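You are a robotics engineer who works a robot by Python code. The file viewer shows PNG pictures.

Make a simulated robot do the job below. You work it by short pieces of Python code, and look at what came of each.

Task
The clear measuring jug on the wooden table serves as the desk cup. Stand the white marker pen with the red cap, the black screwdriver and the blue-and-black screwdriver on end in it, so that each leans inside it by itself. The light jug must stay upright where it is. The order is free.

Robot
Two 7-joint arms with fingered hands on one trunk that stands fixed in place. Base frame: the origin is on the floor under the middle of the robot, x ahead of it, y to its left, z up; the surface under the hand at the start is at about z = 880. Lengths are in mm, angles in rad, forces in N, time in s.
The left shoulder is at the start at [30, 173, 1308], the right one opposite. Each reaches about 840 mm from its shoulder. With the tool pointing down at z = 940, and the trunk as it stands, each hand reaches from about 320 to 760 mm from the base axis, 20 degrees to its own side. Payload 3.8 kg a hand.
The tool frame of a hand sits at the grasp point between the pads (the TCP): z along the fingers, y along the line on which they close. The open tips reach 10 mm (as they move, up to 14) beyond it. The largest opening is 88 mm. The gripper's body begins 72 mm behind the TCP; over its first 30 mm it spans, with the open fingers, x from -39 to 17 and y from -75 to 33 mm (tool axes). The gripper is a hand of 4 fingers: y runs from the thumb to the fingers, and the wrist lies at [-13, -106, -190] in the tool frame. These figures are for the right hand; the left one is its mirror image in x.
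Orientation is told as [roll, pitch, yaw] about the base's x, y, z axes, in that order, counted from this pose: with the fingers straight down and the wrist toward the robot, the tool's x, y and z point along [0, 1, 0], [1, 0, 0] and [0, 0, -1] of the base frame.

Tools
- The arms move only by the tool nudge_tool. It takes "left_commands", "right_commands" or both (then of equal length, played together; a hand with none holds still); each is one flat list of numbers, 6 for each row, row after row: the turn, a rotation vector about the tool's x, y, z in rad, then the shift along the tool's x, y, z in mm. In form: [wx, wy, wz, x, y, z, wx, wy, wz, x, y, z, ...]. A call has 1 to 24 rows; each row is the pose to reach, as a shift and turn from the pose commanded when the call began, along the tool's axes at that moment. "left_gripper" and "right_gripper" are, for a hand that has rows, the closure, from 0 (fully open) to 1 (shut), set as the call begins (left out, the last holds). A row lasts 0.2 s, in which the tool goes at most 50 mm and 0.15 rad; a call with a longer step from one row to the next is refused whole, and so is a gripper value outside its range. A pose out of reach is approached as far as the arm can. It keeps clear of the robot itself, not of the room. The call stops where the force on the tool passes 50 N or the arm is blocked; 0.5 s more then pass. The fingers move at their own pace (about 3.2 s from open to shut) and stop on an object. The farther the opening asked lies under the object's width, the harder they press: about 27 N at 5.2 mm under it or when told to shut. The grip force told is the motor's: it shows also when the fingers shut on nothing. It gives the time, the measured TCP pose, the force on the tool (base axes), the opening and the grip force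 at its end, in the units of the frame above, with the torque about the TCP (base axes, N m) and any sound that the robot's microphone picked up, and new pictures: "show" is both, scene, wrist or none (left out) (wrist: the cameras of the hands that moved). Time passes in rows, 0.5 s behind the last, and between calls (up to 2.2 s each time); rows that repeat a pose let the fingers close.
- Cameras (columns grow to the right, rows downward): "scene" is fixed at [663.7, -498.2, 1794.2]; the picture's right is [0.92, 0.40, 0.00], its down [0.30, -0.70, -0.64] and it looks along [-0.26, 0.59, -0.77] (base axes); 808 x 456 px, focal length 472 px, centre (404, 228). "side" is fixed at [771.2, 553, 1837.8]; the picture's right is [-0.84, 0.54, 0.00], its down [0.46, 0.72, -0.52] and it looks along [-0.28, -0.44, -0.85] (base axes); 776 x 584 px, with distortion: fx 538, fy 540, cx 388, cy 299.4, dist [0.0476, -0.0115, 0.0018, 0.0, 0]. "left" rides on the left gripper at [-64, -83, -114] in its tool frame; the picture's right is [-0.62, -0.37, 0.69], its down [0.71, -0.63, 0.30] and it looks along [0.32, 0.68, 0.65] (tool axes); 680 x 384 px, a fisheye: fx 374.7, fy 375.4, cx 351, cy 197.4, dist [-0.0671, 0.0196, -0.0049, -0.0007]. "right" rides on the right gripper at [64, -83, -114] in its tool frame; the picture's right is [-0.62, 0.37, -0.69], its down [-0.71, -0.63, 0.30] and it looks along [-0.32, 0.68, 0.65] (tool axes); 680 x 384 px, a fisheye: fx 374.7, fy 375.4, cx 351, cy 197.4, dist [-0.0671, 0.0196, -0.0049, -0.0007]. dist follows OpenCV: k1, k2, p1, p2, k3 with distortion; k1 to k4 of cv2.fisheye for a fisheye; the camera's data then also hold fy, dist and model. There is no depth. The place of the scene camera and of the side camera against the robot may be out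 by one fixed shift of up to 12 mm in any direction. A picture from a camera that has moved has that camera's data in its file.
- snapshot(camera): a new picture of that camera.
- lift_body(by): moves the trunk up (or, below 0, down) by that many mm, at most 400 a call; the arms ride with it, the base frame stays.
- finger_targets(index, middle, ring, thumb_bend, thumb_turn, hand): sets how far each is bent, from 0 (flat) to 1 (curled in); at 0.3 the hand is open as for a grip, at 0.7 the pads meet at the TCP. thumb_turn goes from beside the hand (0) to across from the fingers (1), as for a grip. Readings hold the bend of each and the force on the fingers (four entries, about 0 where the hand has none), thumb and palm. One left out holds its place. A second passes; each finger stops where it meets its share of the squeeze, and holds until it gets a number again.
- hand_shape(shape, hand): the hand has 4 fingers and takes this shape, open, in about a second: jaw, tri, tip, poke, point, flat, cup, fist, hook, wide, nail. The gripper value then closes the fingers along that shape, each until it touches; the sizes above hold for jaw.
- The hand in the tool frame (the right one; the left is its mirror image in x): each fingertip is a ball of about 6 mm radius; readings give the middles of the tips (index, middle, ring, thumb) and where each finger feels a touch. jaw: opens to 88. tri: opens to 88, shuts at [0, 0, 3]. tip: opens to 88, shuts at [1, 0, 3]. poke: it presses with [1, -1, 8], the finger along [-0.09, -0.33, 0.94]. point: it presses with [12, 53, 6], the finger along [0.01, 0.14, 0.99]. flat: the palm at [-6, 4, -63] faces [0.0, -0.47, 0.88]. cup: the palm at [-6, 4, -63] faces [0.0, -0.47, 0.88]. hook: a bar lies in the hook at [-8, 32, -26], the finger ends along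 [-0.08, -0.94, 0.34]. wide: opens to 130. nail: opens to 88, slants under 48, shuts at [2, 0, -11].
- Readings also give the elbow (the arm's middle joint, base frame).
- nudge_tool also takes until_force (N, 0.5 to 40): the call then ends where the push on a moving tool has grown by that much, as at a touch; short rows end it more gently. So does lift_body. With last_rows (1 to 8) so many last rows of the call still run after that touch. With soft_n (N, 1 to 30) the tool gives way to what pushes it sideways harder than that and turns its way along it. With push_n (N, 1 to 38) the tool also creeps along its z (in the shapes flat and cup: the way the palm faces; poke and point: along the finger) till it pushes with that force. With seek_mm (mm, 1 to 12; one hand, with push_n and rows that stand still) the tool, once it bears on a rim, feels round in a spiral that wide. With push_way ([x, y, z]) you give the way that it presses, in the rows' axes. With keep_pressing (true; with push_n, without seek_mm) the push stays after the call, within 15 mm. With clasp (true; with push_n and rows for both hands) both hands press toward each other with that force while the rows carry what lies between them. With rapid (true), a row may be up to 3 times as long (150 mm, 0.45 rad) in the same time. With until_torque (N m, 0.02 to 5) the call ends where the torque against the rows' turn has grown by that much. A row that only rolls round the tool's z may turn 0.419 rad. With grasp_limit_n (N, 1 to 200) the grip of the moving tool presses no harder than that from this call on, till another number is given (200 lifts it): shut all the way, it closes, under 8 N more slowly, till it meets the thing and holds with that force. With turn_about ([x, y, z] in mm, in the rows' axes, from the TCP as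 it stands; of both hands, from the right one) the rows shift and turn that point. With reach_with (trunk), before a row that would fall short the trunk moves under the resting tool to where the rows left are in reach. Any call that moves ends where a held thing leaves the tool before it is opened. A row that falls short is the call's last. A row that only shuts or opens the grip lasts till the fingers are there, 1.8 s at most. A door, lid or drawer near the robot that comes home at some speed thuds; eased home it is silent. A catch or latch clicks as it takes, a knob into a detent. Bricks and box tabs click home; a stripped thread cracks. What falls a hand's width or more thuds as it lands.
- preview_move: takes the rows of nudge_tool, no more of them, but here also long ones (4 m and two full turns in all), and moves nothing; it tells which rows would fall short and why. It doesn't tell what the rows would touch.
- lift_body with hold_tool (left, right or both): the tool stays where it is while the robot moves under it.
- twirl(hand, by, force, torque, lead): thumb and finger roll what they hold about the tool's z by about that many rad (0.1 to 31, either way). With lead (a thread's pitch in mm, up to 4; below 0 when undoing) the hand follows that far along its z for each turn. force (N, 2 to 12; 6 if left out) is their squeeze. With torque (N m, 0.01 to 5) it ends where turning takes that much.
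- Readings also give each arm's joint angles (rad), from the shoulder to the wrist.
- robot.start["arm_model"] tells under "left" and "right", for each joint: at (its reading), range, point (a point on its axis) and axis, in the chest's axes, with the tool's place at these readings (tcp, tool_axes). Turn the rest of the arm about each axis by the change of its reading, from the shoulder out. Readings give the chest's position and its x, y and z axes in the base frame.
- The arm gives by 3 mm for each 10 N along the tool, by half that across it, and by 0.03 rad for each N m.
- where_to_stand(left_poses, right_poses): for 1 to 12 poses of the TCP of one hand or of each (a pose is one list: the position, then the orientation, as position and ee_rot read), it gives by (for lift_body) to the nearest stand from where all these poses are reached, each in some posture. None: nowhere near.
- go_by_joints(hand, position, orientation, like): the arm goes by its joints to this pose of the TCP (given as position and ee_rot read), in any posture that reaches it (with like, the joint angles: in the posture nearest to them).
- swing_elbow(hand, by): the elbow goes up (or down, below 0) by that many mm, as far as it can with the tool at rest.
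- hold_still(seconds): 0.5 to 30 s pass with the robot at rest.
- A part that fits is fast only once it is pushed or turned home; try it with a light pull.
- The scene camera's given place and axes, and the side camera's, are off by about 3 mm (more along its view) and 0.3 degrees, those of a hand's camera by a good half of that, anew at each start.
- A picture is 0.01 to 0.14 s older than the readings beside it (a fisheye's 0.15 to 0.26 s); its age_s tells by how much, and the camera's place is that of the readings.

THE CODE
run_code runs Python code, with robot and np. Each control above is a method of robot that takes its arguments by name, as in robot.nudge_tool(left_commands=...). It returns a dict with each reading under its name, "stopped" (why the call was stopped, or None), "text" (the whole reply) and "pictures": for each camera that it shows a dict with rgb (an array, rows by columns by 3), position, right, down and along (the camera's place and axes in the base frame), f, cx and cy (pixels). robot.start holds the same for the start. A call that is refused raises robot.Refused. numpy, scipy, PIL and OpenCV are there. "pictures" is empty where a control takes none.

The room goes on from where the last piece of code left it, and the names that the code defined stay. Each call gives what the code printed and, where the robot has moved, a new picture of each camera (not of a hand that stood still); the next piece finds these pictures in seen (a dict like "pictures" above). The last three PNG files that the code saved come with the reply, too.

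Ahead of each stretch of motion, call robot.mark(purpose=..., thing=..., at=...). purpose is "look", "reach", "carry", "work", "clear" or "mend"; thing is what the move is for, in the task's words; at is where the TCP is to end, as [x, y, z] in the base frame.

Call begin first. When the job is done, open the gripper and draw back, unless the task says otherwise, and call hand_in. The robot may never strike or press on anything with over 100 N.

Request:
begin()

```text
The code runs in /workdir/runs/start0.
t: 0.0
left_position: [446.3, 392.2, 1285.2]
left_ee_rot: [-0.001, 0.0, -0.001]
left_contact_force: [-0.7, 0.3, 0.1]
left_ft_torque: [0.0, 0.01, -0.02]
left_gripper_width: 87.7
left_grasp_force: 0.0
left_shape: jaw
left_bend: [0.3, 0.3, 0.3, 0.3, 0.97]
left_finger forces: [0.1, 0.0, 0.0, 0.1, 0.0, 0.0]
left_fingertips: [[-5.5, 49.1, 1.5], [8.6, 50.1, 2.9], [23.2, 50.7, 0.1], [0.2, -50.6, 0.6]]
left_joint angles: [0.45, 0.079, -0.028, 1.887, 0.079, 0.456, -0.653]
left_elbow: [84.6, 308.4, 1595.4]
right_position: [477.2, -74.2, 1236.4]
right_ee_rot: [0.001, 0.0, 0.001]
right_contact_force: [0.1, 0.2, -0.2]
right_ft_torque: [0.05, -0.02, -0.03]
right_gripper_width: 87.5
right_grasp_force: 0.2
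right_shape: jaw
right_bend: [0.3, 0.3, 0.3, 0.3, 0.97]
right_finger forces: [0.0, 0.1, 0.0, 0.0, 0.0, 0.0]
right_fingertips: [[4.0, 49.2, 1.2], [-9.1, 50.9, 3.1], [-23.0, 50.1, 0.0], [-0.6, -49.6, 1.2]]
right_joint angles: [-0.141, 0.368, 0.237, 2.098, 1.735, -0.569, -1.714]
right_elbow: [176.1, -244.2, 1590.2]
trunk travel left (down, up): [-315.0, 275.0]
chest position: [1.0, -0.5, 1308.0]
chest axes: [[1.0, 0.0, -0.0002], [0.0, 1.0, -0.0001], [0.0002, 0.0001, 1.0]]
at 0 s; pictures: scene, right, left, side
```

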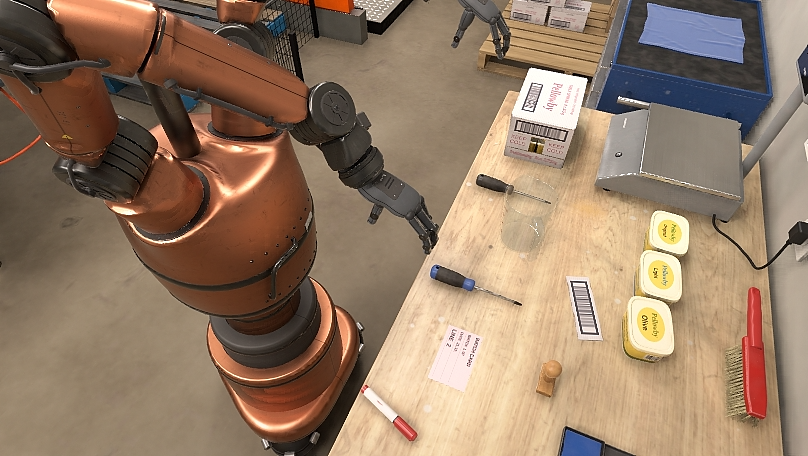

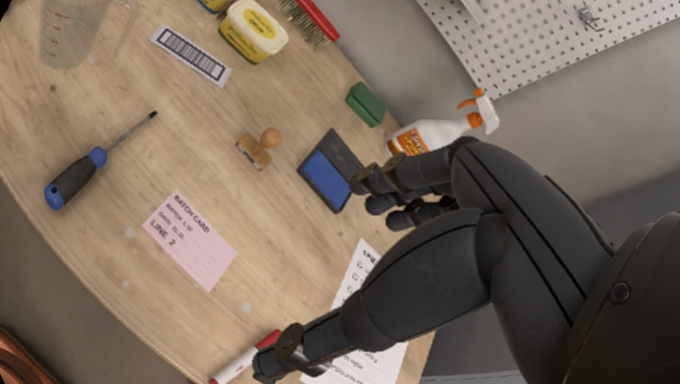

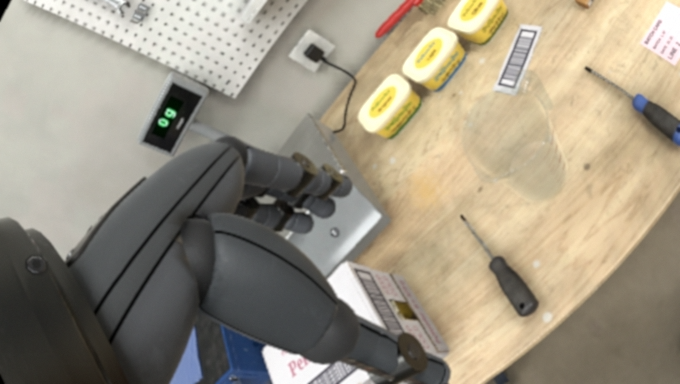

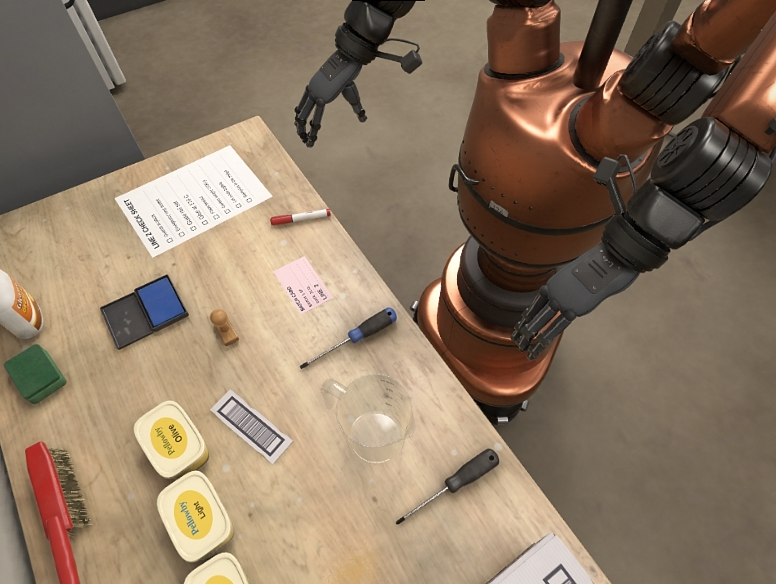

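```python
import numpy as np, cv2
from PIL import Image
S=robot.start
print(S.keys())
for k,v in S['pictures'].items():
    print(k,{a:(b if a!='rgb' else b.shape) for a,b in v.items()})
print(S['arm_model'])
def crop(p,box,s,name):
    im=Image.fromarray(p['rgb']).crop(box); im=im.resize((im.width*s,im.height*s),Image.BICUBIC); im.save(name)
P=S['pictures']
crop(P['side'],(280,280,520,540),4,'a.png')
crop(P['scene'],(410,150,610,330),5,'b.png')
crop(P['left'],(430,40,680,330),4,'c.png')
```

```text
dict_keys(['stopped', 'text', 't', 'left_position', 'left_ee_rot', 'left_contact_force', 'left_ft_torque', 'left_gripper_width', 'left_grasp_force', 'left_shape', 'left_bend', 'left_finger forces', 'left_fingertips', 'left_joint angles', 'left_elbow', 'right_position', 'right_ee_rot', 'right_contact_force', 'right_ft_torque', 'right_gripper_width', 'right_grasp_force', 'right_shape', 'right_bend', 'right_finger forces', 'right_fingertips', 'right_joint angles', 'right_elbow', 'trunk travel left (down, up)', 'chest position', 'chest axes', 'pictures', 'arm_model'])
scene {'position': array([ 663.7, -498.2, 1794.2]), 'right': array([0.9175, 0.3977, 0.    ]), 'down': array([ 0.3046, -0.7027, -0.643 ]), 'along': array([-0.2557,  0.5899, -0.7659]), 'f': 471.8, 'cx': 404.0, 'cy': 228.0, 'age_s': 0.079, 'rgb': (456, 808, 3)}
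right {'position': array([ 395.2,   -9.3, 1350.2]), 'right': array([ 0.3697, -0.6191,  0.6929]), 'down': array([-0.6292, -0.7155, -0.3035]), 'along': array([ 0.6837, -0.3237, -0.654 ]), 'f': 374.7, 'cx': 351.0, 'cy': 197.4, 'fy': 375.4, 'dist': array([-0.0671,  0.0196, -0.0049, -0.0007]), 'model': 'fisheye', 'age_s': 0.185, 'rgb': (384, 680, 3)}
left {'position': array([ 361.8,  329.4, 1398.7]), 'right': array([-0.3693, -0.6197, -0.6925]), 'down': array([-0.6296,  0.715 , -0.304 ]), 'along': array([ 0.6835,  0.3238, -0.6541]), 'f': 374.7, 'cx': 351.0, 'cy': 197.4, 'fy': 375.4, 'dist': array([-0.0671,  0.0196, -0.0049, -0.0007]), 'model': 'fisheye', 'age_s': 0.193, 'rgb': (384, 680, 3)}
side {'position': array([ 771.2,  553. , 1837.8]), 'right': array([-0.8434,  0.5373,  0.    ]), 'down': array([ 0.458 ,  0.7189, -0.5229]), 'along': array([-0.281 , -0.441 , -0.8524]), 'f': 538.0, 'cx': 388.0, 'cy': 299.4, 'fy': 540.0, 'dist': array([ 0.0476, -0.0115,  0.0018,  0.    ,  0.    ]), 'model': 'radial', 'age_s': 0.071, 'rgb': (584, 776, 3)}
{'left': {'at': [0.4496, 0.07784, -0.02758, 1.88705, 0.07906, 0.45605, -0.6524], 'range': [[-2.25147, 2.25147], [-1.46608, 2.05949], [-2.56563, 2.56563], [0.03491, 2.56563], [-2.86234, 2.86234], [-2.00713, 2.00713], [-3.00197, 3.00197]], 'point': [[29.7, 119.1, -148.3], [29.7, 173.4, 0.3], [36.5, 209.5, 89.7], [83.7, 308.1, 290.3], [173.9, 350.6, 270.8], [339.8, 404.7, 168.4], [382.0, 404.7, 112.5]], 'axis': [[-0.0002, 0.3428, 0.9394], [-0.4346, 0.846, -0.3089], [-0.0699, -0.3736, -0.925], [-0.4592, 0.8352, -0.3026], [-0.82, -0.2674, 0.5061], [-0.4847, 0.7946, -0.3655], [-0.6021, 0.0, 0.7985]], 'slides': [False, False, False, False, False, False, False], 'tcp': [445.8, 392.1, -21.4], 'tool_axes': [[0.0, 1.0, 0.0], [1.0, 0.0, 0.0003], [0.0003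, 0.0, -1.0]]}, 'right': {'at': [-0.14085, 0.36844, 0.23719, 2.09754, 1.73433, -0.56845, -1.71391], 'range': [[-2.25147, 2.25147], [-1.46608, 2.05949], [-2.56563, 2.56563], [0.03491, 2.56563], [-2.86234, 2.86234], [-2.00713, 2.00713], [-3.00197, 3.00197]], 'point': [[29.7, -119.3, -148.3], [29.7, -173.5, 0.3], [64.2, -199.9, 86.7], [175.3, -245.1, 281.1], [255.8, -194.5, 245.2], [370.8, -86.7, 118.4], [413.0, -86.7, 62.5]], 'axis': [[0.0002, 0.343, -0.9394], [-0.1404, 0.93, 0.3395], [0.3564, -0.2725, 0.8938], [-0.3536, 0.8461, 0.3989], [0.5685, 0.533, -0.6267], [0.7905, -0.1429, 0.5956], [0.6018, 0.0002, -0.7987]], 'slides': [False, False, False, False, False, False, False], 'tcp': [476.7, -74.0, -71.4], 'tool_axes': [[0.0001, 1.0, 0.0004], [1.0, -0.0001, -0.0001], [-0.0001, 0.0004, -1.0]]}}
at 0 s; pictures: a.png, b.png, c.png
```

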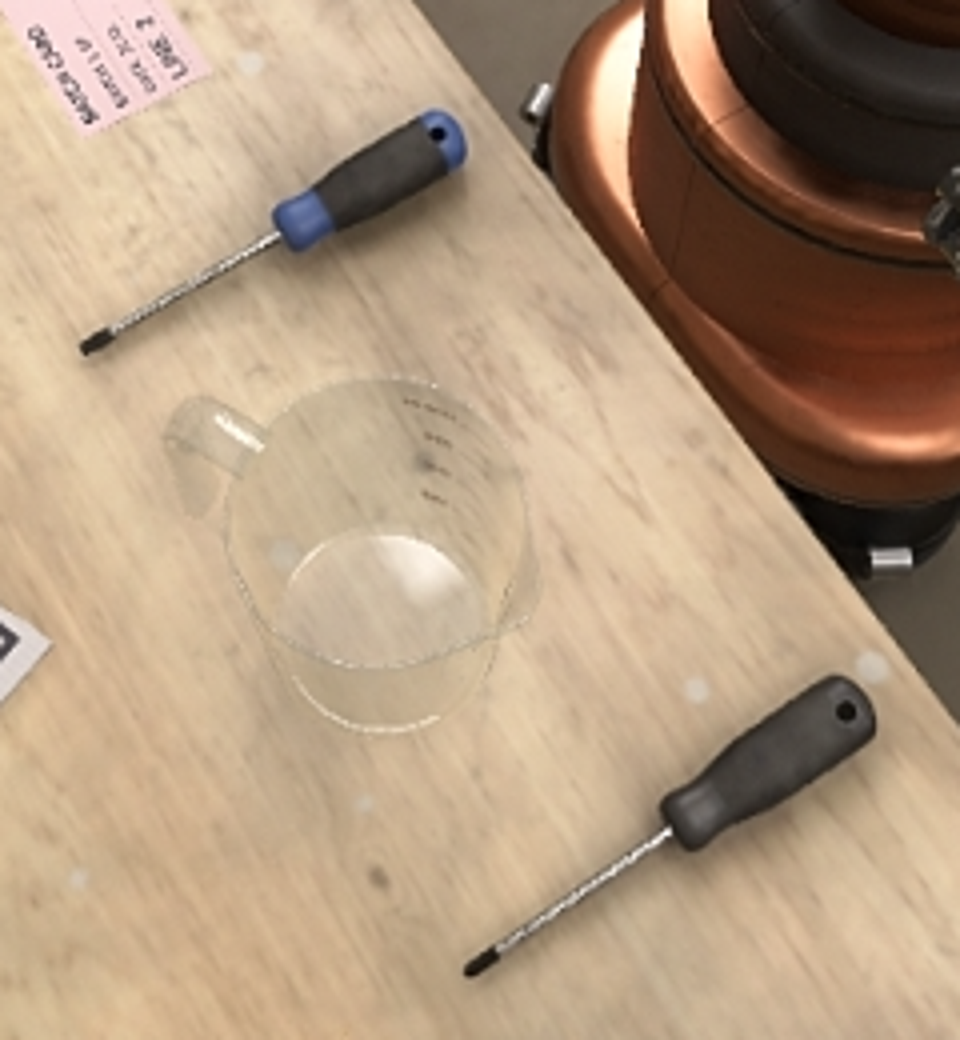

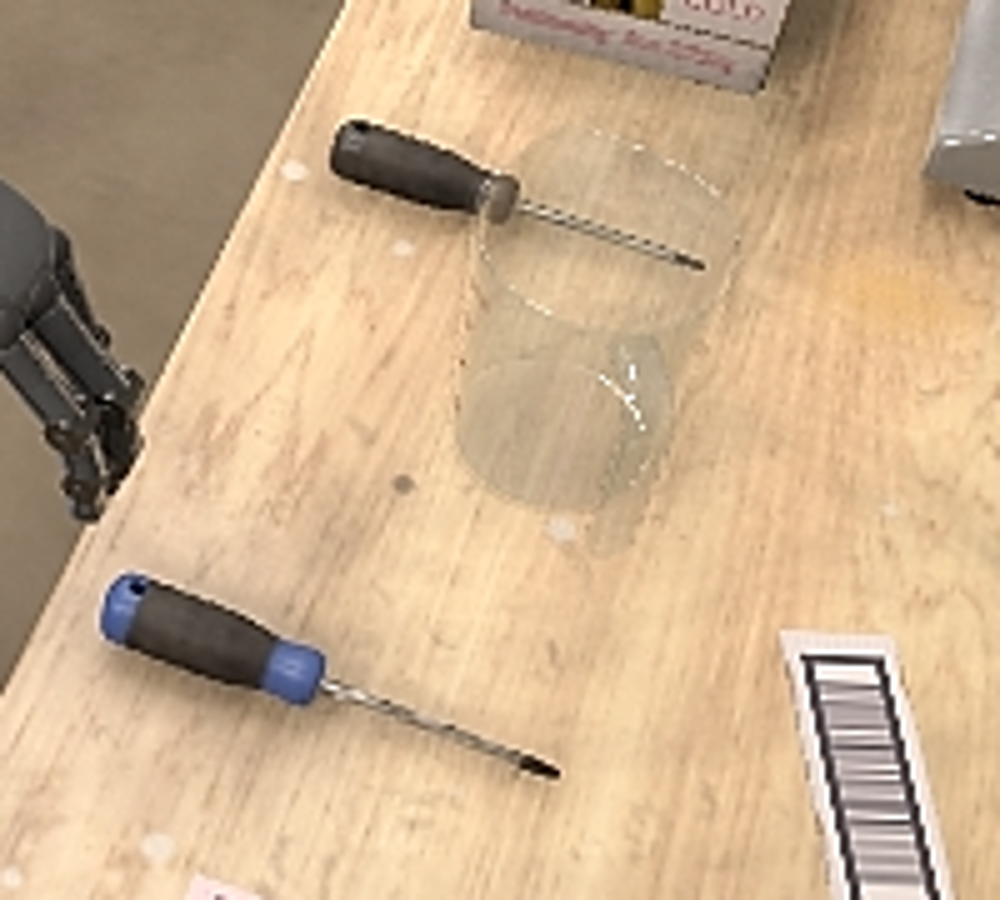

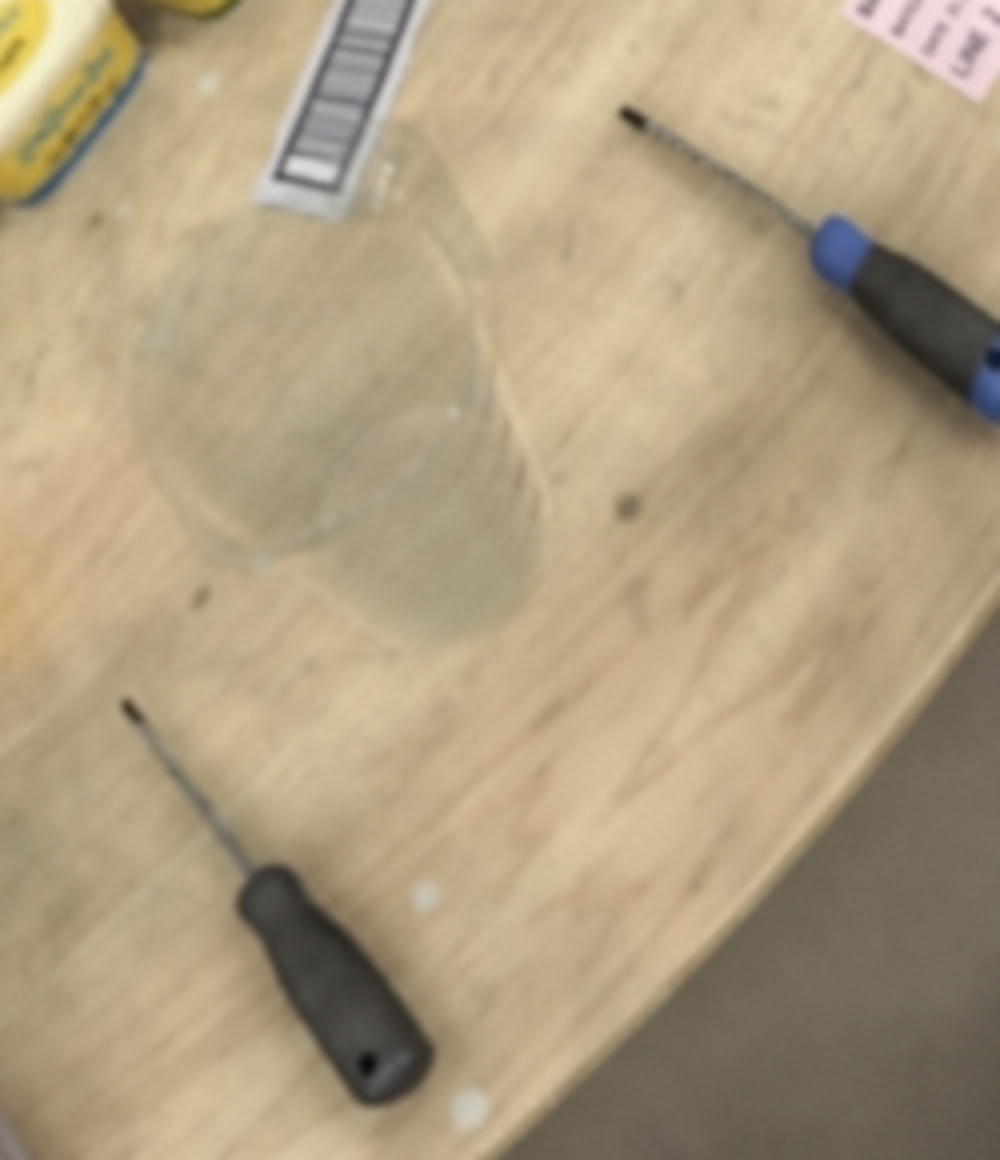

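```python
crop(P['right'],(20,0,280,330),4,'a.png')
crop(P['scene'],(340,310,500,450),6,'b.png')
crop(P['side'],(250,180,350,330),7,'c.png')
```

```text
at 0 s; pictures: a.png, b.png, c.png
```

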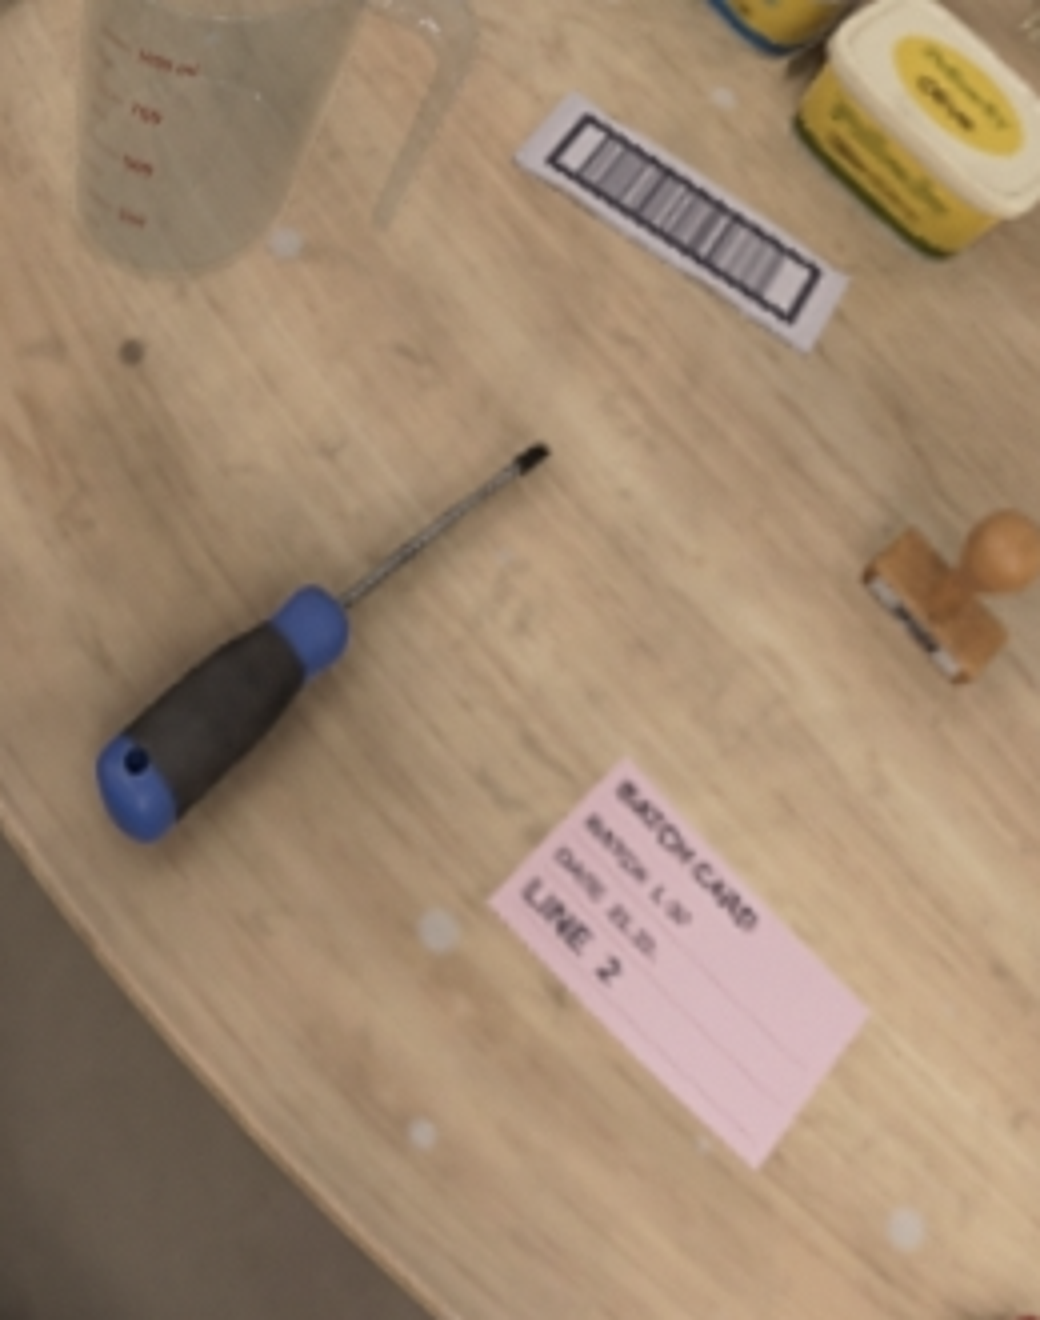

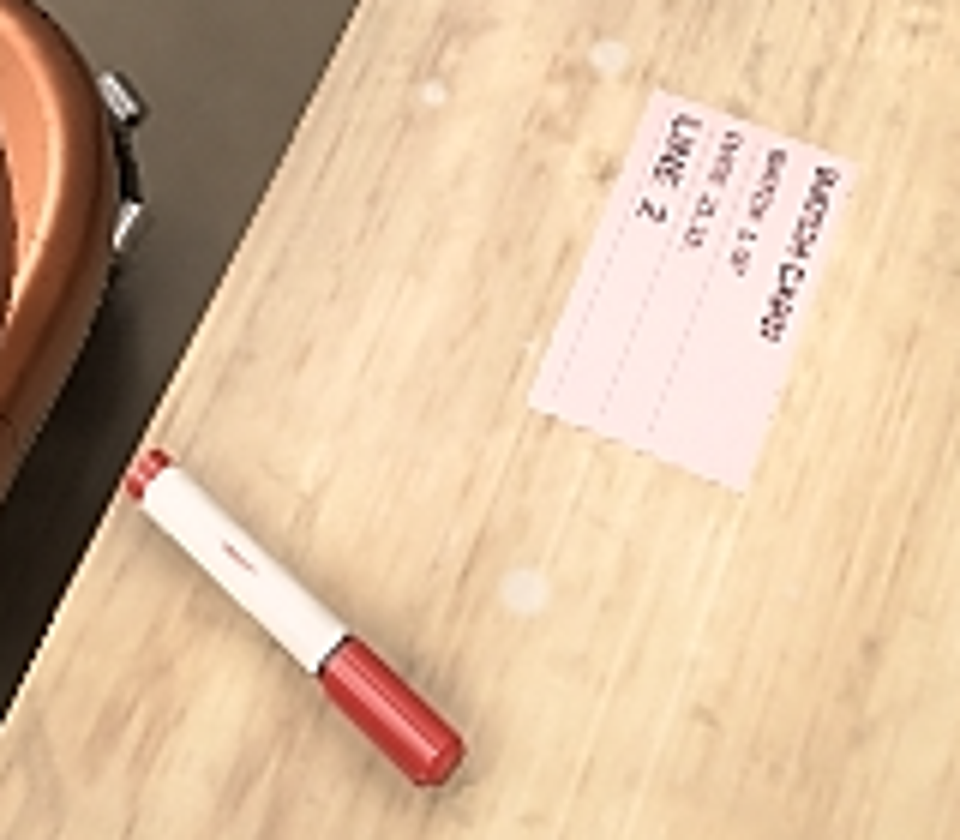

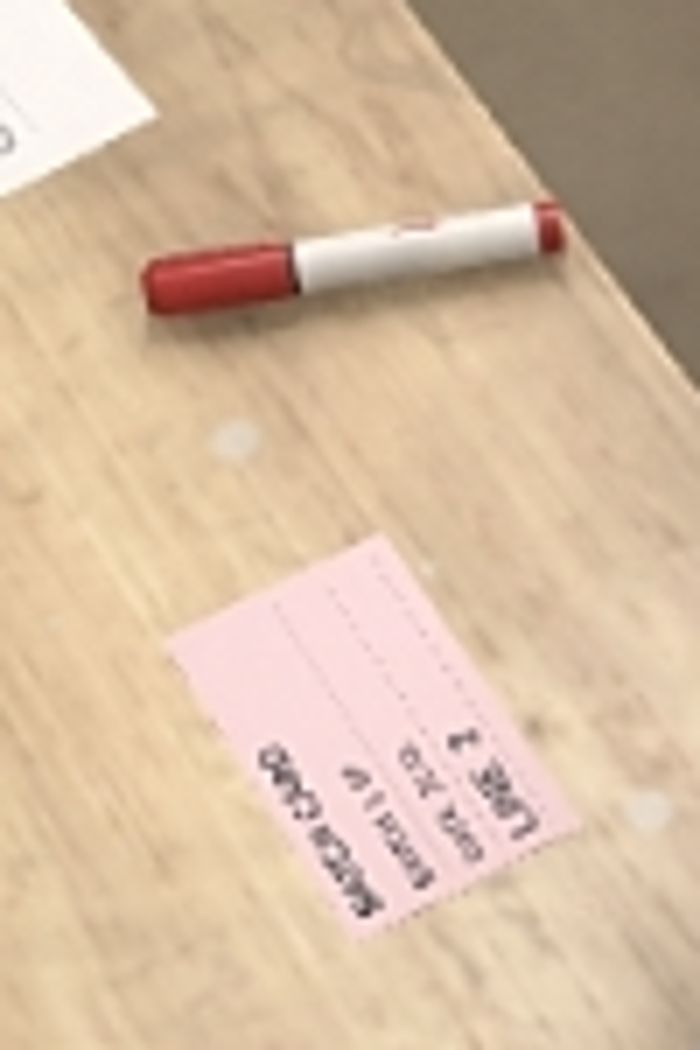

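```python
from scipy.spatial.transform import Rotation as Rot, Slerp
from scipy.optimize import least_squares
np.set_printoptions(precision=3,suppress=True,linewidth=160)
def Kmat(p): return np.array([[p['f'],0,p['cx']],[0,p.get('fy',p['f']),p['cy']],[0,0,1.]])
def Rc(p): return np.array([p['right'],p['down'],p['along']]).T
def ray(p,uv):
    uv=np.array(uv,float).reshape(1,1,2)
    if p.get('model')=='fisheye': n=cv2.fisheye.undistortPoints(uv,Kmat(p),np.array(p['dist'],float))[0,0]
    elif 'dist' in p: n=cv2.undistortPoints(uv,Kmat(p),np.array(p['dist'],float))[0,0]
    else: n=np.array([(uv[0,0,0]-p['cx'])/p['f'],(uv[0,0,1]-p['cy'])/p['f']])
    d=Rc(p)@np.array([n[0],n[1],1]); return np.array(p['position'],float),d/np.linalg.norm(d)
def proj(p,X):
    X=np.atleast_2d(np.array(X,float)); c=(X-p['position'])@Rc(p)
    if p.get('model')=='fisheye':
        r=np.hypot(c[:,0],c[:,1]); th=np.arctan2(r,c[:,2]); k=p['dist']
        td=th*(1+k[0]*th**2+k[1]*th**4+k[2]*th**6+k[3]*th**8)
        return np.c_[p['cx']+p['f']*td*c[:,0]/r,p['cy']+p['fy']*td*c[:,1]/r]
    return cv2.projectPoints(c.reshape(-1,1,3),np.zeros(3),np.zeros(3),Kmat(p),np.array(p.get('dist',np.zeros(5)),float))[0][:,0]
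def onz(p,uv,z):
    o,d=ray(p,uv); return o+d*(z-o[2])/d[2]
def tri(obs):
    A=np.zeros((3,3));b=np.zeros(3);rs=[]
    for p,uv in obs:
        o,d=ray(p,uv);M=np.eye(3)-np.outer(d,d);A+=M;b+=M@o;rs.append((o,M))
    X=np.linalg.solve(A,b); return X,[round(float(np.linalg.norm(M@(X-o))),1) for o,M in rs]
sd=lambda x,y:(280+x/4,280+y/4); sc=lambda x,y:(410+x/5,150+y/5); lf=lambda x,y:(430+x/4,40+y/4)
rt=lambda x,y:(20+x/4,y/4); sc2=lambda x,y:(340+x/6,310+y/6); sd2=lambda x,y:(250+x/7,180+y/7)
pts={
'darkspot':dict(scene=sc(403,484),left=lf(627,507),right=rt(131,352),side=sd(425,463)),
'w1':dict(scene=sc(293,171),left=lf(469,1108),side=sd(871,666)),
'w2':dict(scene=sc(403,247),left=lf(425,896),side=sd(696,689)),
'w3':dict(scene=sc(561,528),right=rt(286,242),side=sd(285,553)),
'w4':dict(scene=sc2(609,57),right=rt(437,931),side=sd2(647,812)),
'w5':dict(scene=sc2(523,591),right=rt(905,1229),side=sd2(236,439)),
'w6':dict(scene=sc(889,510),right=rt(722,97),left=lf(208,83)),
'c1':dict(scene=sc2(657,88),right=rt(487,902),side=sd2(584,826),left=lf(979,102)),
'c2':dict(scene=sc2(859,163),right=rt(626,757),side=sd2(358,942),left=lf(842,14)),
'c3':dict(scene=sc2(743,495),right=rt(871,1013),side=sd2(164,641)),
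'c4':dict(scene=sc2(526,404),right=rt(759,1170),side=sd2(382,533)),
'bluetip':dict(scene=sc(560,774),right=rt(547,449),side=sd(81,351),left=lf(620,112)),
'blacktip':dict(scene=sc(705,266),side=sd(465,973),left=lf(124,702)),
'bluehole':dict(scene=sc(138,586),right=rt(136,762),side=sd(437,134)),
'blackhole':dict(scene=sc(359,126),side=sd(846,711),left=lf(367,1063)),
'blueneck':dict(scene=sc(320,684),right=rt(340,606),side=sd(281,235),left=lf(817,235)),
'blackneck':dict(scene=sc(515,205),side=sd(672,830),left=lf(254,875)),
'penmid':dict(scene=sc2(334,655),side=sd2(295,269)),
'pencap':dict(scene=sc2(450,771),side=sd2(143,288)),
'penend':dict(scene=sc2(139,468),side=sd2(562,226)),
}
for k,v in pts.items():
    print(k,*tri([(P[c],uv) for c,uv in v.items()]))
    if k[0] in 'wcd': print('    ',{c:onz(P[c],uv,880)[:2].round(1) for c,uv in v.items()})
```

```text
darkspot [575.273 233.634 882.79 ] [1.9, 3.6, 4.6, 3.1]
     {'scene': array([576.9, 235.1]), 'left': array([572.6, 232.5]), 'right': array([581.3, 235.7]), 'side': array([571.9, 234.1])}
w1 [456.517 420.342 880.016] [2.2, 0.9, 1.4]
     {'scene': array([458.7, 420.4]), 'left': array([455.7, 420. ]), 'side': array([455. , 420.4])}
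w2 [528.443 387.18  881.212] [2.5, 1.5, 1.3]
     {'scene': array([530.7, 389.1]), 'left': array([527.5, 386.6]), 'side': array([526.8, 387.1])}
w3 [653.463 236.179 885.754] [1.5, 2.7, 4.0]
     {'scene': array([654.6, 239.5]), 'right': array([659.5, 238.6]), 'side': array([649.2, 236.1])}
w4 [535.714   0.539 883.067] [2.4, 2.4, 3.4]
     {'scene': array([536.7,  -0.1]), 'right': array([538.9,   1.7]), 'side': array([531.5,  -0.9])}
w5 [ 576.834 -188.916  882.642] [3.1, 3.1, 4.2]
     {'scene': array([ 578.7, -190.5]), 'right': array([ 579.9, -187.5]), 'side': array([ 572., -192.])}
w6 [788.28  197.896 975.25 ] [24.1, 39.3, 20.5]
     {'scene': array([797.9, 313.5]), 'right': array([884.8, 198.3]), 'left': array([876.9, 194.3])}
c1 [553.672  -5.571 883.492] [3.8, 4.1, 3.1, 4.6]
     {'scene': array([557.,  -5.]), 'right': array([559. ,  -4.1]), 'side': array([549.8,  -6.7]), 'left': array([550.5,  -9. ])}
c2 [628.483  -6.039 884.049] [4.1, 3.9, 2.8, 5.1]
     {'scene': array([632.4,  -4.4]), 'right': array([634.7,  -4.7]), 'side': array([625.2,  -7.6]), 'left': array([625.2,  -9.5])}
c3 [ 630.665 -132.056  883.173] [3.3, 2.5, 4.4]
     {'scene': array([ 633.1, -133.2]), 'right': array([ 634.4, -131.4]), 'side': array([ 625.7, -134.2])}
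c4 [ 555.457 -132.024  883.954] [2.9, 2.8, 4.3]
     {'scene': array([ 556.9, -132.8]), 'right': array([ 559.5, -131.9]), 'side': array([ 550.2, -134.5])}
bluetip [684.654  99.603 887.962] [3.4, 3.3, 2.5, 4.4]
blacktip [678.197 430.176 886.701] [3.4, 1.3, 2.4]
bluehole [485.941 103.779 915.784] [1.6, 2.6, 3.4]
blackhole [487.151 433.826 912.76 ] [0.7, 0.5, 0.7]
blueneck [575.44   99.935 896.046] [2.4, 6.1, 4.2, 3.7]
blackneck [576.42  430.264 893.464] [2.2, 2.9, 1.0]
penmid [ 529.966 -235.243  890.449] [3.0, 3.0]
pencap [ 575.844 -252.987  892.233] [3.6, 3.6]
penend [ 447.468 -205.843  888.798] [2.9, 2.9]
at 0 s; pictures: none, as the robot has not moved
```

```python
pts.pop('w6')
names=list(pts); cams=['scene','side','left','right']
flat=[n for n in names if n[0] in 'wcd']
X0={n:tri([(P[c],uv) for c,uv in pts[n].items()])[0] for n in names}
def adj(p,v):
    q=dict(p); R=Rot.from_rotvec(v[3:6]).as_matrix()
    q['position']=p['position']+v[:3]
    for a in('right','down','along'): q[a]=R@p[a]
    return q
def unpack(x):
    C={c:adj(P[c],x[6*i:6*i+6]) for i,c in enumerate(cams)}
    zt=x[24]; X={n:x[25+3*i:28+3*i] for i,n in enumerate(names)}
    return C,zt,X
def res(x):
    C,zt,X=unpack(x); r=[]
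    for n in names:
        for c,uv in pts[n].items(): r+=list((proj(C[c],X[n])[0]-uv)/(0.4 if n in flat else 1.0))
        if n in flat: r.append((X[n][2]-zt)/0.2)
    for i,c in enumerate(cams):
        r+=list(x[6*i:6*i+3]/(6 if i<2 else 2)); r+=list(x[6*i+3:6*i+6]/(0.005 if i<2 else 0.0035))
    r.append((zt-880)/3)
    return np.array(r)
x0=np.r_[np.zeros(24),880,np.concatenate([X0[n] for n in names])]
so=least_squares(res,x0,x_scale='jac'); C0,ZT,X=unpack(so.x)
print(so.cost,ZT); print(so.x[:24].reshape(4,6))
CV={c:so.x[6*i:6*i+6] for i,c in enumerate(cams)}
for n in names: print(n,X[n])
# jug
rim={'side':[sd(*a) for a in [(225,530),(245,600),(300,652),(360,666),(430,660),(528,510),(500,430),(435,385),(380,378),(320,392),(265,432),(235,480)]],
'scene':[sc(*a) for a in [(600,131),(640,148),(700,178),(720,195),(738,240),(485,250),(505,285),(545,312),(610,333),(482,215)]],
'left':[lf(*a) for a in [(130,380),(160,290),(220,225),(150,460),(470,330)]]}
base={'side':[sd(*a) for a in [(295,680),(330,715),(380,731),(435,718),(290,580),(330,545),(385,535),(440,555),(487,630)]],
'scene':[sc(*a) for a in [(457,425),(480,478),(530,507),(580,512),(650,485),(530,358),(480,378)]],
'left':[lf(*a) for a in [(540,560),(510,620),(440,645),(380,625)]],
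'right':[rt(*a) for a in [(80,220),(120,265),(180,279),(240,258)]]}
def fitc(obs,x0,fixz=None):
    def r(x):
        z=x[2] if fixz is None else fixz
        return np.array([np.linalg.norm(onz(C0[c],uv,z)[:2]-x[:2])-x[3] for c in obs for uv in obs[c]])
    s=least_squares(r,x0); return s.x,s.fun
print(fitc(rim,[620,280,1030,60])); print(fitc(base,[620,280,882,45]))
```

```text
14.947936886810538 880.2703844722128
[[-1.053 -0.157 -3.766  0.001  0.003 -0.005]
 [ 3.82  -0.379  1.019  0.002 -0.001  0.   ]
 [ 2.321  0.568 -1.272  0.002 -0.003  0.004]
 [-2.628 -0.508  1.457 -0.002  0.003  0.002]]
darkspot [576.554 234.905 880.244]
w1 [459.357 421.491 880.25 ]
w2 [531.186 388.441 880.271]
w3 [654.193 237.568 880.309]
w4 [535.301   0.403 880.23 ]
w5 [ 576.557 -189.529  880.245]
c1 [555.075  -5.307 880.292]
c2 [630.312  -5.722 880.31 ]
c3 [ 630.754 -132.752  880.247]
c4 [ 555.364 -132.953  880.307]
bluetip [686.565 100.34  884.413]
blacktip [680.983 431.557 885.1  ]
bluehole [485.447 104.036 911.782]
blackhole [490.297 435.073 911.755]
blueneck [577.281 100.825 893.515]
blackneck [579.3   431.663 893.56 ]
penmid [ 530.932 -234.549  889.486]
pencap [ 576.79  -252.427  890.911]
penend [ 448.692 -204.971  888.325]
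(array([ 633.825,  292.673, 1025.156,   59.341]), array([ 1.11 ,  1.286,  0.854, -1.096, -0.193, -0.619,  1.111,  0.739, -0.392, -1.007, -0.882,  0.089,  6.104, -0.47 , -0.359,  0.447, -1.548, -1.565,  1.105,
        1.127,  2.49 , -3.472, -0.73 , -1.06 , -0.778, -2.009, -0.281]))
(array([634.439, 291.532, 879.892,  47.122]), array([-2.306, -3.097, -2.626, -1.755,  1.301, -0.722, -3.258, -4.173, -0.356, -2.17 , -1.604, -0.694,  0.29 ,  6.965,  4.727,  0.781,  0.93 ,  4.678,  1.496,
       -2.171,  0.189,  0.233,  1.723,  1.619]))
at 0 s; pictures: none, as the robot has not moved
```

```python
crop(P['scene'],(490,55,610,185),7,'a.png')
crop(P['scene'],(300,80,460,265),6,'b.png')
im1=Image.fromarray(P['side']['rgb']).crop((280,0,440,160)).resize((800,800),Image.BICUBIC)
im2=Image.fromarray(P['side']['rgb']).crop((500,110,767,377)).resize((801,801),Image.BICUBIC)
im=Image.new('RGB',(1601,801)); im.paste(im1,(0,0)); im.paste(im2,(800,0)); im.save('c.png')
print('handle',onz(C0['side'],sd(185,420),1015),'spout',onz(C0['side'],sd(530,618),1025))
for n,o in dict(bluebutt=dict(scene=sc(102,603),side=sd(463,133),right=rt(118,806)),blackbutt=dict(scene=sc(333,147),side=sd(866,695),left=lf(400,1088))).items():
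    print(n,tri([(C0[c],uv) for c,uv in o.items()]))
# widths
def wid(c,a,b,z):
    o,d1=ray(C0[c],a);_,d2=ray(C0[c],b);m=onz(C0[c],(np.array(a)+b)/2,z);return m,np.linalg.norm(m-o)*np.linalg.norm(d1-d2)
print(wid('right',rt(160,695),rt(228,772),896)); print(wid('right',rt(122,733),rt(185,812),897)); print(wid('right',rt(272,622),rt(310,673),894))
print(wid('side',sd(775,715),sd(815,772),896)); print(wid('scene',sc2(250,547),sc2(218,583),889)); print(wid('scene',sc2(410,683),sc2(372,728),890))
print('edge',onz(C0['scene'],sc2(0,722),880),onz(C0['scene'],sc2(360,0),880))
```

```text
handle [ 677.085  211.712 1015.   ] spout [ 605.832  357.39  1025.   ]
bluebutt (array([471.56 , 101.79 , 896.239]), [1.9, 2.2, 3.2])
blackbutt (array([476.881, 432.574, 896.707]), [1.9, 2.2, 2.4])
(array([510.049, 101.296, 896.   ]), np.float64(33.79627977280555))
(array([490.926, 101.176, 897.   ]), np.float64(32.41521694576285))
(array([555.576, 100.819, 894.   ]), np.float64(21.51671440645495))
(array([513.071, 432.288, 896.   ]), np.float64(27.845962624920617))
(array([ 490.09 , -221.436,  889.   ]), np.float64(14.586962813049807))
(array([ 552.789, -241.671,  890.   ]), np.float64(17.252990790527118))
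edge [ 442.358 -290.816  880.   ] [443.235 -13.615 880.   ]
at 0 s; pictures: a.png, b.png, c.png
```

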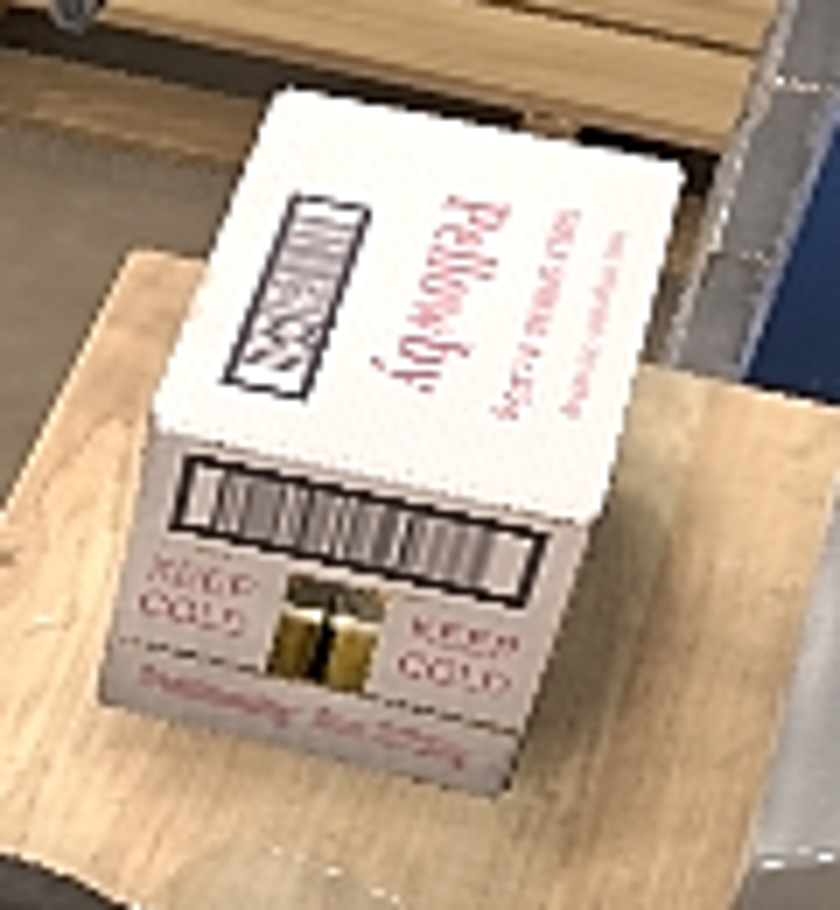

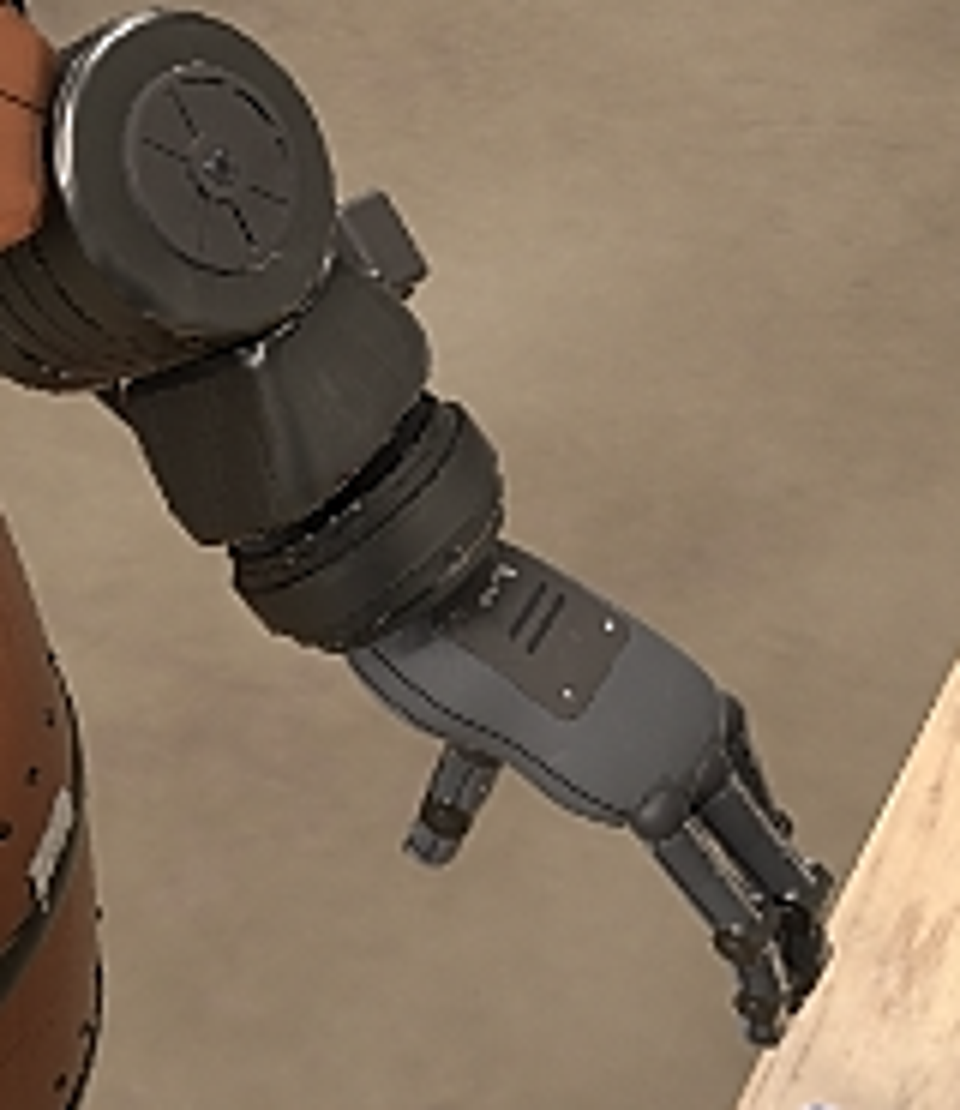

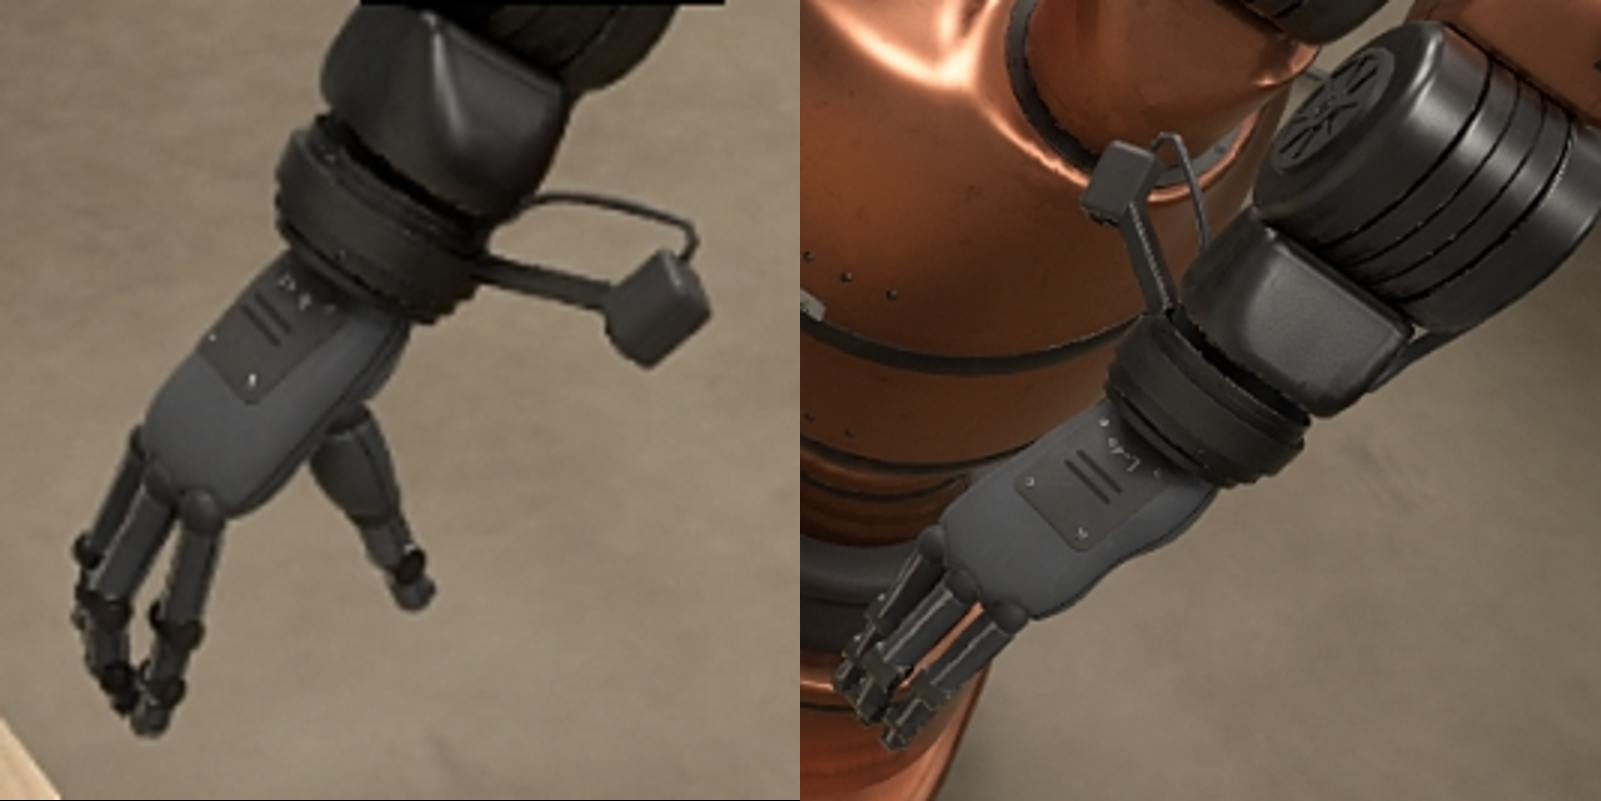

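```python
R0=np.array([[0,1,0],[1,0,0],[0,0,-1.]]).T
def Rof(e): return Rot.from_euler('xyz',e).as_matrix()@R0
def eof(R): return Rot.from_matrix(R@R0.T).as_euler('xyz')
bx=lambda x,y:(490+x/7,55+y/7)
b1=onz(C0['scene'],bx(100,703),880); b2=onz(C0['scene'],bx(503,797),880); print(b1,b2)
for z in (1000,1020,1040): print([onz(C0['scene'],bx(*u),z).round() for u in [(155,427),(592,525),(283,88),(685,163)]])
hs=lambda x,y:(300+x/6,80+y/6); hd=lambda x,y:(280+x/5,y/5)
pr=np.array(S['right_position']); Rr=Rof(S['right_ee_rot'])
for n,a,b in [('idxMCP',(722,715),(202,512)),('midMCP',(700,770),(160,480)),('ringMCP',(658,812),(143,440)),('ringPIP',(738,945),(90,550)),('ringDIP',(758,1000),(92,600)),('midPIP',(808,890),(105,605)),('midDIP',(805,945),(115,675)),('thIP',(445,810),(407,565)),('thtip',(428,845),(415,595)),('cam',(380,245),(660,310))]:
    Xx,e=tri([(C0['scene'],hs(*a)),(C0['side'],hd(*b))]); print(n,Rr.T@(Xx-pr),e)
AM=S['arm_model']
def fk(h,q,chest=np.array([1,-0.5,1308.])):
    m=AM[h]; R=np.eye(3); t=np.zeros(3); Ps=[];As=[]
    for i in range(7):
        a=np.array(m['axis'][i]); a=a/np.linalg.norm(a); p=np.array(m['point'][i])
        Ps.append(R@p+t+chest); As.append(R@a)
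        Ri=Rot.from_rotvec(a*(q[i]-m['at'][i])).as_matrix()
        t=R@(p-Ri@p)+t; R=R@Ri
    return R@np.array(m['tcp'])+t+chest, R@np.array(m['tool_axes']).T, np.array(Ps),np.array(As)
print(fk('right',S['right_joint angles'])[:3])
Image.fromarray(P['right']['rgb']).resize((1360,768),Image.BICUBIC).save('a.png')
```

```text
[517.58  574.004 880.   ] [682.139 582.035 880.   ]
[array([ 513.,  599., 1000.]), array([ 681.,  604., 1000.]), array([ 502.,  859., 1000.]), array([ 674.,  868., 1000.])]
[array([ 517.,  571., 1020.]), array([ 681.,  576., 1020.]), array([ 506.,  824., 1020.]), array([ 673.,  833., 1020.])]
[array([ 521.,  544., 1040.]), array([ 680.,  548., 1040.]), array([ 510.,  790., 1040.]), array([ 673.,  798., 1040.])]
idxMCP [  9.916  23.694 -68.984] [0.1, 0.1]
midMCP [ -9.134  26.609 -69.388] [1.0, 1.0]
ringMCP [-26.115  23.071 -70.816] [0.9, 0.9]
ringPIP [-29.761  44.889 -37.524] [0.6, 0.6]
ringDIP [-29.305  48.923 -19.45 ] [1.1, 1.1]
midPIP [ -6.356  52.945 -36.354] [0.2, 0.2]
midDIP [ -3.936  53.482 -11.969] [0.9, 0.9]
thIP [  2.104 -48.728 -12.047] [0.5, 0.5]
thtip [  0.328 -52.89    2.383] [0.4, 0.4]
cam [  73.036  -94.006 -127.159] [1.1, 1.1]
(array([ 477.504,  -74.674, 1236.59 ]), array([[ 0.001,  1.   , -0.001],
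       [ 1.   , -0.001,  0.   ],
       [ 0.   , -0.001, -1.   ]]), array([[  30.7  , -119.8  , 1159.7  ],
       [  30.7  , -174.   , 1308.3  ],
       [  65.16 , -200.406, 1394.714],
       [ 176.172, -245.624, 1589.16 ],
       [ 256.673, -195.03 , 1553.253],
       [ 371.675,  -87.251, 1426.437],
       [ 413.851,  -87.294, 1370.52 ]]))
at 0 s; pictures: a.png
```

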